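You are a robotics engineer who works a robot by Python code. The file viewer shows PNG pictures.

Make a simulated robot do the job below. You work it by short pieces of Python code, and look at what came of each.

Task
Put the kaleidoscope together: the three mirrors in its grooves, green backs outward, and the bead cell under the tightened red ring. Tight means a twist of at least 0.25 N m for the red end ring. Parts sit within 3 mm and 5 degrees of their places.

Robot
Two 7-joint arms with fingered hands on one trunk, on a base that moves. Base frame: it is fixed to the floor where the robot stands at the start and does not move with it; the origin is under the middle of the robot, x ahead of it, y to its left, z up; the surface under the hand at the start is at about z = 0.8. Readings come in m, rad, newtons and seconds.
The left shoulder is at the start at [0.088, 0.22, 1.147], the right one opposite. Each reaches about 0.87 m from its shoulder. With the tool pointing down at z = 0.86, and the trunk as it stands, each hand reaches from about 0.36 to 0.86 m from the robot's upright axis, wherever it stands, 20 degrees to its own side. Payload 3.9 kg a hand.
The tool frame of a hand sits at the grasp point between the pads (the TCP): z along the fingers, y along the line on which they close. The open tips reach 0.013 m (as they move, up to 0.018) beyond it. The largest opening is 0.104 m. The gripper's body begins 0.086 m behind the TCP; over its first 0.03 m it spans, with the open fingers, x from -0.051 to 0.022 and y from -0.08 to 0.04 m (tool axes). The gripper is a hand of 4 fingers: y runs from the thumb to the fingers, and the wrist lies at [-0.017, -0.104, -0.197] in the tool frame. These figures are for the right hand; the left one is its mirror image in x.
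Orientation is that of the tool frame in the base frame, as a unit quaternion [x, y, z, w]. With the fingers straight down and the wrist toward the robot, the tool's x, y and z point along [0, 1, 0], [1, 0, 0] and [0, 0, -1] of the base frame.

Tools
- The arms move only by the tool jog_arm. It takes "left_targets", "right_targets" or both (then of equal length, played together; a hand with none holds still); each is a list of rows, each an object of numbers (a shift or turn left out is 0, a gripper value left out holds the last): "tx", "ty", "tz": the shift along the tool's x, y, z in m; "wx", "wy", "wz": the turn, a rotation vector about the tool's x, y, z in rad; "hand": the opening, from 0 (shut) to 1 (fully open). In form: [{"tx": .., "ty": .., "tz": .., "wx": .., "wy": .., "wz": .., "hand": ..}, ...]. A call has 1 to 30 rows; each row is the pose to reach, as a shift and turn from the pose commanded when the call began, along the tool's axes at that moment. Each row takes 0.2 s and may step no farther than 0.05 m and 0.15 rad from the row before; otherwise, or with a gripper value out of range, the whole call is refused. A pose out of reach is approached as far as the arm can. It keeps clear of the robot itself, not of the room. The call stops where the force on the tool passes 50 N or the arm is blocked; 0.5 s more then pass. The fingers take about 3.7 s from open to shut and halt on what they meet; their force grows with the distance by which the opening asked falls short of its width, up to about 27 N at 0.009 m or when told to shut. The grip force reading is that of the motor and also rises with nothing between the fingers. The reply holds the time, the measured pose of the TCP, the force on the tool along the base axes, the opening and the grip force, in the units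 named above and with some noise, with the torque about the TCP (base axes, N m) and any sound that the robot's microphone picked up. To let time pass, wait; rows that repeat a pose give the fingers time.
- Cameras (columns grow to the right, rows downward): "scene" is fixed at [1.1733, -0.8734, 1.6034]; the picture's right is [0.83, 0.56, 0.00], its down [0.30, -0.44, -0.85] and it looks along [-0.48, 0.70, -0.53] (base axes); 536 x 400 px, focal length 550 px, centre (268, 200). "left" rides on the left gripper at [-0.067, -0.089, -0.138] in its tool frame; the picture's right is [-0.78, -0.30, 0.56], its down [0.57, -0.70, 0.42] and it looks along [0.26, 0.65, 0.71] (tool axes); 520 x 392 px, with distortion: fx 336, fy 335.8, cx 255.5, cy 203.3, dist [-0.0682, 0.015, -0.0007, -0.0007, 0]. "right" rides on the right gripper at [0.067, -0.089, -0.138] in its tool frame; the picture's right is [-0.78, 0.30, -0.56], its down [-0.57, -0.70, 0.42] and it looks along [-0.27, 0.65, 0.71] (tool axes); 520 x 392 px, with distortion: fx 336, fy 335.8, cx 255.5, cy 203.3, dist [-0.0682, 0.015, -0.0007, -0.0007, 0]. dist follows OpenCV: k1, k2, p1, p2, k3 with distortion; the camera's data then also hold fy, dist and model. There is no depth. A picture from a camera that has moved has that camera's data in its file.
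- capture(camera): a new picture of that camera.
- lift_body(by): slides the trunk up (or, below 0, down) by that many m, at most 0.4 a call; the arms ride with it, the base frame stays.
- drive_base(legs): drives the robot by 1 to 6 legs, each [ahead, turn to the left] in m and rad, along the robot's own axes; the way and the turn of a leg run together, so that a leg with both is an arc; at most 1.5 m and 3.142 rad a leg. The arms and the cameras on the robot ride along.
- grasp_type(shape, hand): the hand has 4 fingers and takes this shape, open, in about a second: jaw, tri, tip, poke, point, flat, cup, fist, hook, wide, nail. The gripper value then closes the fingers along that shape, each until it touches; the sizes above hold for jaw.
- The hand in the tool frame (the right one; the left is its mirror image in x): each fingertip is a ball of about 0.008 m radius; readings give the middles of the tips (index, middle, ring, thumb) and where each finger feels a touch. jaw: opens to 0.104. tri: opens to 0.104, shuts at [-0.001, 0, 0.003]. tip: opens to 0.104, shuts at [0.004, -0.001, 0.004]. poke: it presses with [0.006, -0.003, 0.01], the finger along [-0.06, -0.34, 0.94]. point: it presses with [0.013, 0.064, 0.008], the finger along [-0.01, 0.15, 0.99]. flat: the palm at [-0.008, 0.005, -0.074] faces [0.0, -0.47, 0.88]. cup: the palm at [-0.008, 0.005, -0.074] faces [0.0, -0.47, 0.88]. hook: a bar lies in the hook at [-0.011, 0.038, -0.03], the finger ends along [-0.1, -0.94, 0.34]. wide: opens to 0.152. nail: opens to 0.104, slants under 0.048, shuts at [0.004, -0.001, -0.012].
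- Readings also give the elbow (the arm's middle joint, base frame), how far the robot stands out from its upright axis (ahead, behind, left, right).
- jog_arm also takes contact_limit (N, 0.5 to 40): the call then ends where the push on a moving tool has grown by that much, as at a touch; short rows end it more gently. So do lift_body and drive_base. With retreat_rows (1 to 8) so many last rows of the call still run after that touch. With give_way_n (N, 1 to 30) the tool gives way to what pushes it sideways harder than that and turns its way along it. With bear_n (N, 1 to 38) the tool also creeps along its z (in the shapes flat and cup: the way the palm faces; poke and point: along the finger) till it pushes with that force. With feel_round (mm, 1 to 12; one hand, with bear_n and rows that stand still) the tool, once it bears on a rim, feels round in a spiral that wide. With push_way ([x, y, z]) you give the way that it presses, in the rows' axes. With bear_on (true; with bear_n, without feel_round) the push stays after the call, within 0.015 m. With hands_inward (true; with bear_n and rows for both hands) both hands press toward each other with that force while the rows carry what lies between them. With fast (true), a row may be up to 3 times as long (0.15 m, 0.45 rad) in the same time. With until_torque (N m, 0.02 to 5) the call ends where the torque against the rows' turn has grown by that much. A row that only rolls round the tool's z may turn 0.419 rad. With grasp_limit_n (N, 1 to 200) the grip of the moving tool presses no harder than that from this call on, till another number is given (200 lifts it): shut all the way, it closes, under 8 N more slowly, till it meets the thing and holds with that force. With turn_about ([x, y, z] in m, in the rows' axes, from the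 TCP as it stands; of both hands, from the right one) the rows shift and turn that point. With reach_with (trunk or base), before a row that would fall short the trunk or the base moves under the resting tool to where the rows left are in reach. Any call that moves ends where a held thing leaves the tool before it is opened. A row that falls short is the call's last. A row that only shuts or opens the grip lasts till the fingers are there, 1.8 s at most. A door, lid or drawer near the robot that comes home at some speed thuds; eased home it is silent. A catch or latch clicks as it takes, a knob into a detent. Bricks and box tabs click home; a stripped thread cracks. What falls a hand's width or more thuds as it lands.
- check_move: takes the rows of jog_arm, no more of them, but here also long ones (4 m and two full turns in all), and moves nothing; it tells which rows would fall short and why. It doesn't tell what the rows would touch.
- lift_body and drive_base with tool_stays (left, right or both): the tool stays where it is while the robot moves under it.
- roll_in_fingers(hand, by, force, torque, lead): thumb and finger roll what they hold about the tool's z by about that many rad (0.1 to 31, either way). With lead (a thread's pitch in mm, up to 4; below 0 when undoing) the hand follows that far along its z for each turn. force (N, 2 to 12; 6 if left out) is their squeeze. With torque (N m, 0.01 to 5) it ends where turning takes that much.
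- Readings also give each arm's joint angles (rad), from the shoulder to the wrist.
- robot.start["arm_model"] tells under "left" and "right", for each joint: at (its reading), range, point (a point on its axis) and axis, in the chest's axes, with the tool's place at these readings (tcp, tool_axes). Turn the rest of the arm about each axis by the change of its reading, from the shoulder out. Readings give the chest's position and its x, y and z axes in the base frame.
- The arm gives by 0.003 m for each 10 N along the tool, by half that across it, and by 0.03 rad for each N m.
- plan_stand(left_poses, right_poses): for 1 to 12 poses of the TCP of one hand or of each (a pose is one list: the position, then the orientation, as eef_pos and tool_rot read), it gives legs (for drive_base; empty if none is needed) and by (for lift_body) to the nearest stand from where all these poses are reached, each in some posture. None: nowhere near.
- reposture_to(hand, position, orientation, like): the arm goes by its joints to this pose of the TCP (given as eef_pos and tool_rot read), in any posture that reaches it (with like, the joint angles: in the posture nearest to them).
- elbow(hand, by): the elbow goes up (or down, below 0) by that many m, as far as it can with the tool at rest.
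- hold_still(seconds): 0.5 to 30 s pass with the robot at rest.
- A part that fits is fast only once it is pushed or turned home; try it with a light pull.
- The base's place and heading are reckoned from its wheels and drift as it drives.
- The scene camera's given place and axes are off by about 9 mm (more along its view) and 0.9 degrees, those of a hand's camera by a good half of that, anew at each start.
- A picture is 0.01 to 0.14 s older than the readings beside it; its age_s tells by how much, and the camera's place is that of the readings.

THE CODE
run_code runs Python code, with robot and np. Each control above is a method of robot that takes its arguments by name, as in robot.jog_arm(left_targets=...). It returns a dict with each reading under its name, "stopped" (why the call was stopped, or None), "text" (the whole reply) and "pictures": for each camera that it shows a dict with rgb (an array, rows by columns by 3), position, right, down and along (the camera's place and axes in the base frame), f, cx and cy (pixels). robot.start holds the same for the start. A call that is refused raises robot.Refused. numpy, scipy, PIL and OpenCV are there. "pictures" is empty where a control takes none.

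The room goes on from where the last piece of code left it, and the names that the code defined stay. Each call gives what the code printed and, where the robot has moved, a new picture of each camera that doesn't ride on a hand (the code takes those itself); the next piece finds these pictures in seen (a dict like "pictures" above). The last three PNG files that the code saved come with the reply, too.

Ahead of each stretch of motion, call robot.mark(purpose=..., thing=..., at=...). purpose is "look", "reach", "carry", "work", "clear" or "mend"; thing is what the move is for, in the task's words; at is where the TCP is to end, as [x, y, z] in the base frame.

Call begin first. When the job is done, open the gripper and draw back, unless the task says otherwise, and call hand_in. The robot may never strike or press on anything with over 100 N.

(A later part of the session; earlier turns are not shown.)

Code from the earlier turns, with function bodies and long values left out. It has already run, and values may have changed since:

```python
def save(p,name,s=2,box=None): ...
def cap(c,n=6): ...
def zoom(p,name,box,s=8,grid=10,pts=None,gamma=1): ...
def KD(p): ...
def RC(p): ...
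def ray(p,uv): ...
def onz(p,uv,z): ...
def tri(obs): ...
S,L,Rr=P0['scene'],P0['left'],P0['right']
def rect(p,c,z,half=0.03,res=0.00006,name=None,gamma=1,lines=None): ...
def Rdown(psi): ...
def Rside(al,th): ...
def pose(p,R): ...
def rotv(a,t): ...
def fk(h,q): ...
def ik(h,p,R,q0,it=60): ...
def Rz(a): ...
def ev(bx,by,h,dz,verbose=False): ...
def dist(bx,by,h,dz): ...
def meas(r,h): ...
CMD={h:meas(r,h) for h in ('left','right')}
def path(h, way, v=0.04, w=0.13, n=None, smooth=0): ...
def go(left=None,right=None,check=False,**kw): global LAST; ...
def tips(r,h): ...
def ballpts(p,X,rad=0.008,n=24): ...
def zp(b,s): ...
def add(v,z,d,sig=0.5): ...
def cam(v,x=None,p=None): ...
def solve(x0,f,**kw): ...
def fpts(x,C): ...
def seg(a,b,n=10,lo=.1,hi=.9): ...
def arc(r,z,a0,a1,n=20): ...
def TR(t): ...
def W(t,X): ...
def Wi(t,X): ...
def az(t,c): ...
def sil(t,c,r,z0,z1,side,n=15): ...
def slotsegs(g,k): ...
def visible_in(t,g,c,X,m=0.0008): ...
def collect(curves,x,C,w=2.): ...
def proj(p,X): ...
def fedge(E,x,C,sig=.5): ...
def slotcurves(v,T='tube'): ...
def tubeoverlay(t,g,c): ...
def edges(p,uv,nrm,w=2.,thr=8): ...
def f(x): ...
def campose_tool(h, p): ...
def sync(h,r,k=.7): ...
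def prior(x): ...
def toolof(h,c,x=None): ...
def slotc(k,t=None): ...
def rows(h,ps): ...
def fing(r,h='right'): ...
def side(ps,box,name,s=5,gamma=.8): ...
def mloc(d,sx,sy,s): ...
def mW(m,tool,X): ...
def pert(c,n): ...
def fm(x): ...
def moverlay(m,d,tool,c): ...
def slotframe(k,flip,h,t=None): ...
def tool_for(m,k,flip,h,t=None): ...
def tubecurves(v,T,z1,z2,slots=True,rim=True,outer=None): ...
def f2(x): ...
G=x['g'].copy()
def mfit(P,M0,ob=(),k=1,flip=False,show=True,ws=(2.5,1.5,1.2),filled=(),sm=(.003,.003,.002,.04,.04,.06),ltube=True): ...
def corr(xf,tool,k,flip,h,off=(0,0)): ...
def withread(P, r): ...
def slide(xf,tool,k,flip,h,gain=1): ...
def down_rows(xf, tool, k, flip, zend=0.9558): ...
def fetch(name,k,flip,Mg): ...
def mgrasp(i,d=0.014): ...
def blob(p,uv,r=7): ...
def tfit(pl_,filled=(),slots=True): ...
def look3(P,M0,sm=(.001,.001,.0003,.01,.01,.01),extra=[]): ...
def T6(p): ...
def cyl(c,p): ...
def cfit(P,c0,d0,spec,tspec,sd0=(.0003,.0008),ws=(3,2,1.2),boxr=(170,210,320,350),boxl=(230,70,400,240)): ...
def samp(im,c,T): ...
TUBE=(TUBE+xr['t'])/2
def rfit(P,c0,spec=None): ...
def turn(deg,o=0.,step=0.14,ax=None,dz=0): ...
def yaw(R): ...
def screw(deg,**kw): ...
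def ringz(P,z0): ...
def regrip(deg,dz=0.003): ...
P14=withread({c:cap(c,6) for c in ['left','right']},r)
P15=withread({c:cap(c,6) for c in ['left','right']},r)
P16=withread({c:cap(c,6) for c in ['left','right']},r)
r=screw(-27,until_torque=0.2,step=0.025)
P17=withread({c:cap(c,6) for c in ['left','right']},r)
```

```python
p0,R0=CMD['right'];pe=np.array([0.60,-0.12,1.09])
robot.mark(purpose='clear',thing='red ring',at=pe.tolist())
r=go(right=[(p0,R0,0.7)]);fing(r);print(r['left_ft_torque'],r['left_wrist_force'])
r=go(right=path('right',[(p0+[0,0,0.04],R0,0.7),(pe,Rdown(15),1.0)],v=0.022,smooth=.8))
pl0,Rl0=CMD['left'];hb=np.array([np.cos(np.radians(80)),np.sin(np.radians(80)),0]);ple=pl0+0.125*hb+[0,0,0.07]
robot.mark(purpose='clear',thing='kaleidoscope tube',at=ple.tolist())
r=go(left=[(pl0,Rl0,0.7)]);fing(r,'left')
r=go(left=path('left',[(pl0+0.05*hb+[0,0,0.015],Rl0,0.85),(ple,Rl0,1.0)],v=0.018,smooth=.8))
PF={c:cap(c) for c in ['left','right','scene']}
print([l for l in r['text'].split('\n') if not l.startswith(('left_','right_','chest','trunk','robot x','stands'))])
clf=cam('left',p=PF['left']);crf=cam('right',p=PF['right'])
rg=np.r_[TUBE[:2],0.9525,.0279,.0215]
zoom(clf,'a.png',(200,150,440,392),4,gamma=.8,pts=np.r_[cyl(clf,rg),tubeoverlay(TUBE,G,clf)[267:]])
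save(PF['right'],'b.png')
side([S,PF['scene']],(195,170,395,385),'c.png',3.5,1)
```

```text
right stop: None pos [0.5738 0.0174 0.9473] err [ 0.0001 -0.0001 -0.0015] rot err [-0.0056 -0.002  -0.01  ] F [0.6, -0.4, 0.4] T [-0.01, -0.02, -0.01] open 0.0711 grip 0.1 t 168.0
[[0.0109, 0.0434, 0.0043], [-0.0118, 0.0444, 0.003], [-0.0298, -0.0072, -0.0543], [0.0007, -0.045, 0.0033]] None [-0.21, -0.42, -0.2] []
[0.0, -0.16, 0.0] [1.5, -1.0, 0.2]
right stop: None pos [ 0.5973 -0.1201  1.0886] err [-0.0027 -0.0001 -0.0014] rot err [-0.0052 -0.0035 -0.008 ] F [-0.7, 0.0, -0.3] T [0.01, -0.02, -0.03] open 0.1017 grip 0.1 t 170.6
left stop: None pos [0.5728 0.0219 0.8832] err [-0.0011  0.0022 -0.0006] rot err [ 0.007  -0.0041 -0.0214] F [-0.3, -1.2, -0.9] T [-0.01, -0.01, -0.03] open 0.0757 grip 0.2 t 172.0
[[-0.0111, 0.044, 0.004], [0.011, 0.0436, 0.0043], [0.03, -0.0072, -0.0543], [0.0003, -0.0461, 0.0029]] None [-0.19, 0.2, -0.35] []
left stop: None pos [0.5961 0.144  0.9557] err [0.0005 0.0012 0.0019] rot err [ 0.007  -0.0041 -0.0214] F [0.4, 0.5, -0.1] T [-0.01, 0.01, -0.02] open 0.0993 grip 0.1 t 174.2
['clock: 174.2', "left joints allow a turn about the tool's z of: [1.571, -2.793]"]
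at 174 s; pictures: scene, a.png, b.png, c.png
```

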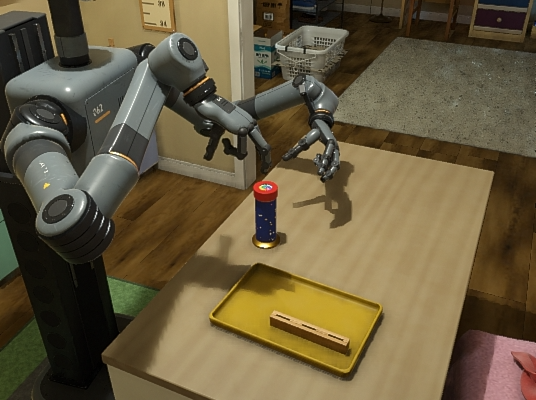

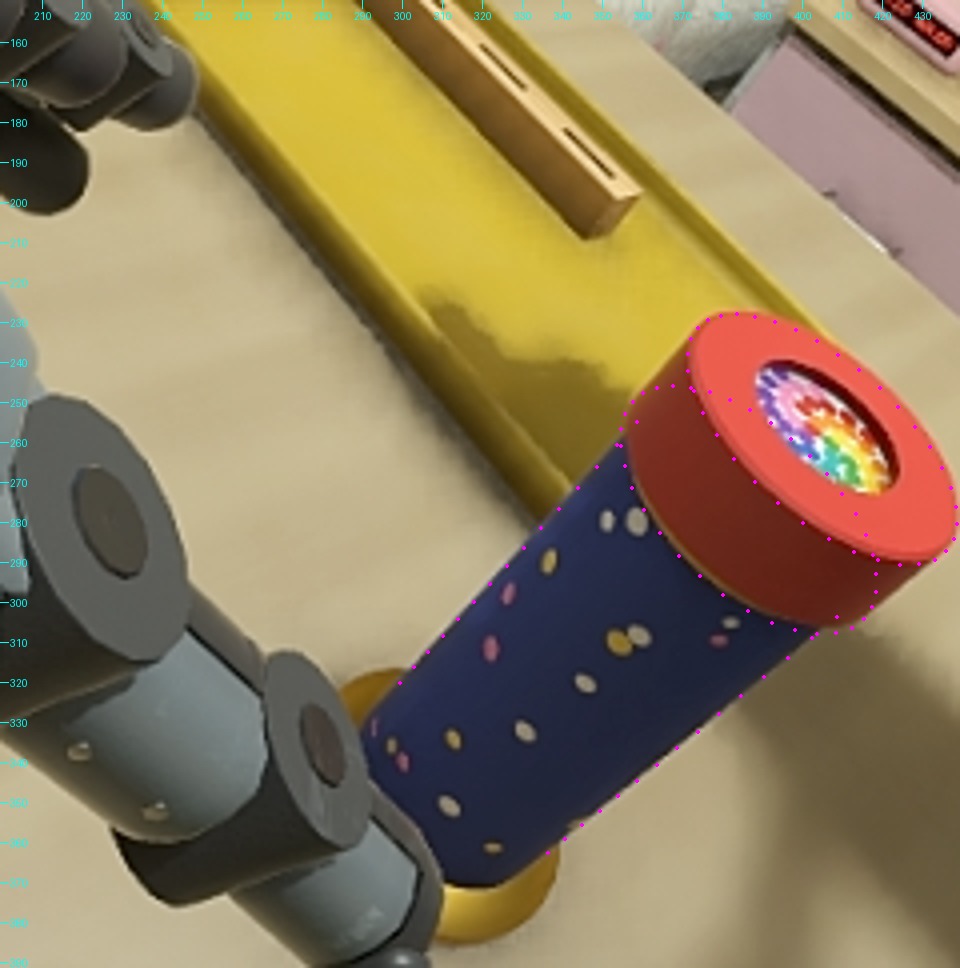

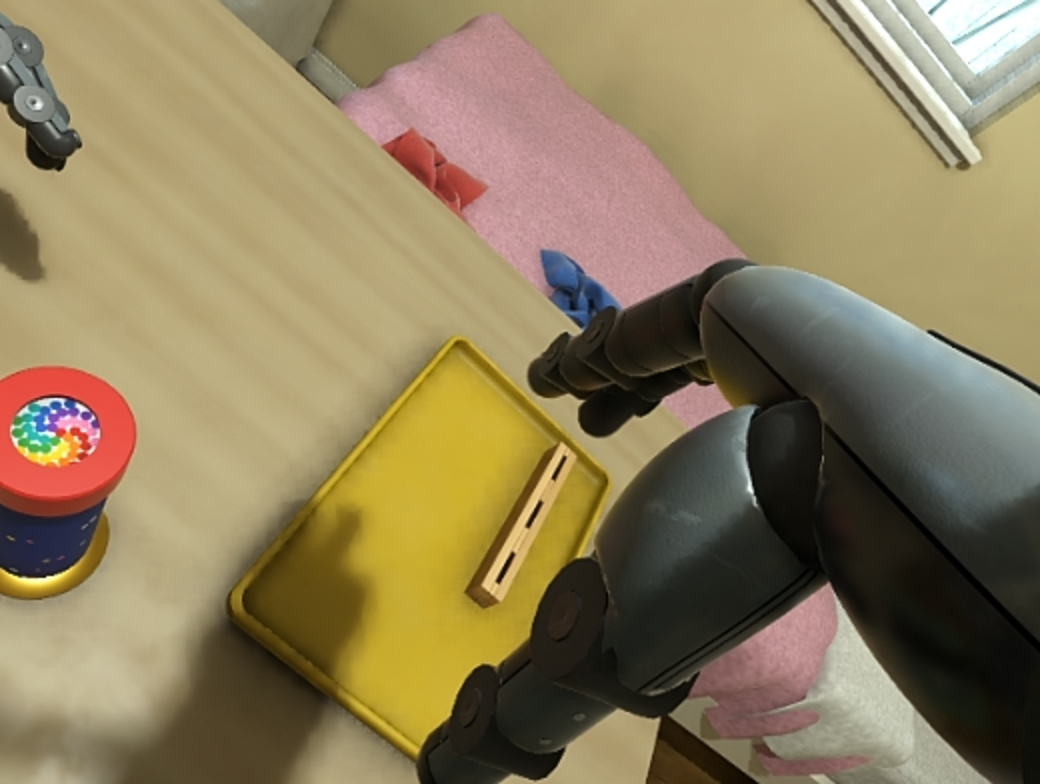

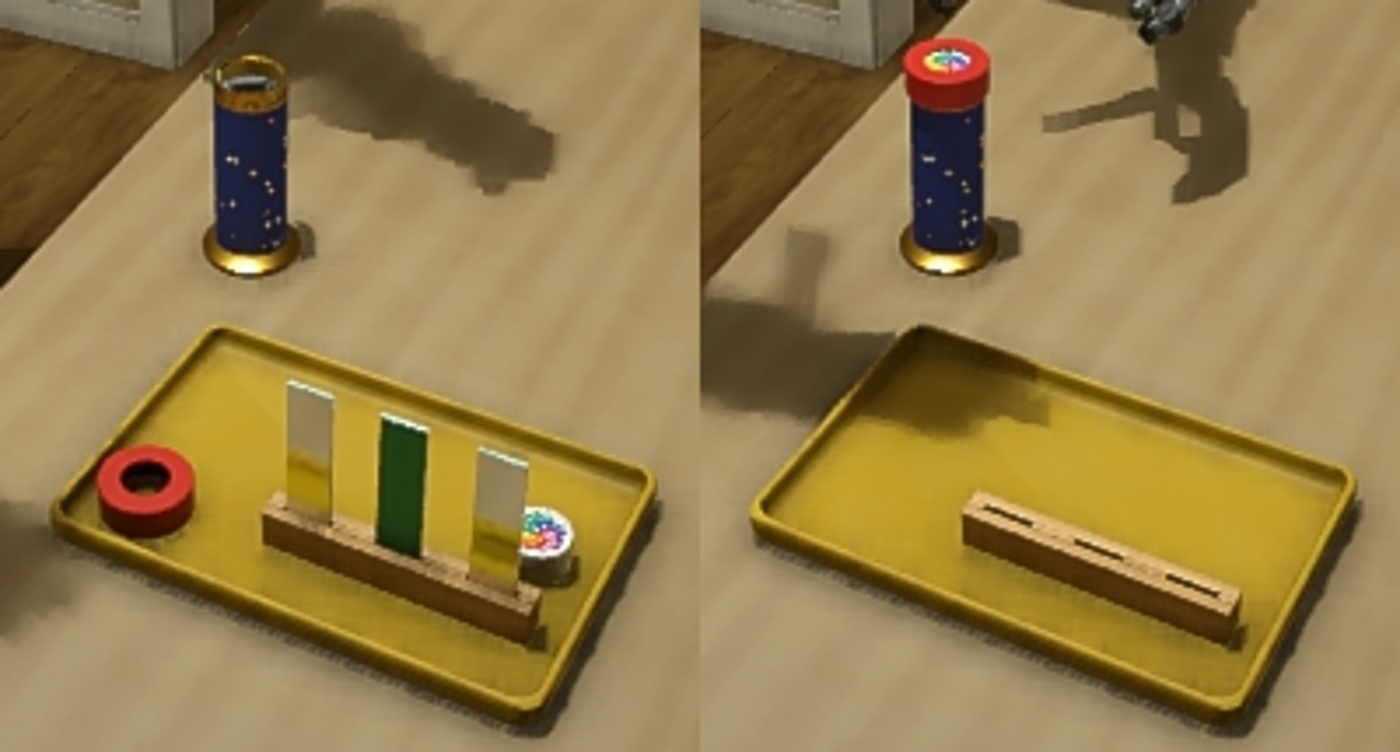

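Request:
hand_in()

```text
Handed in.
```

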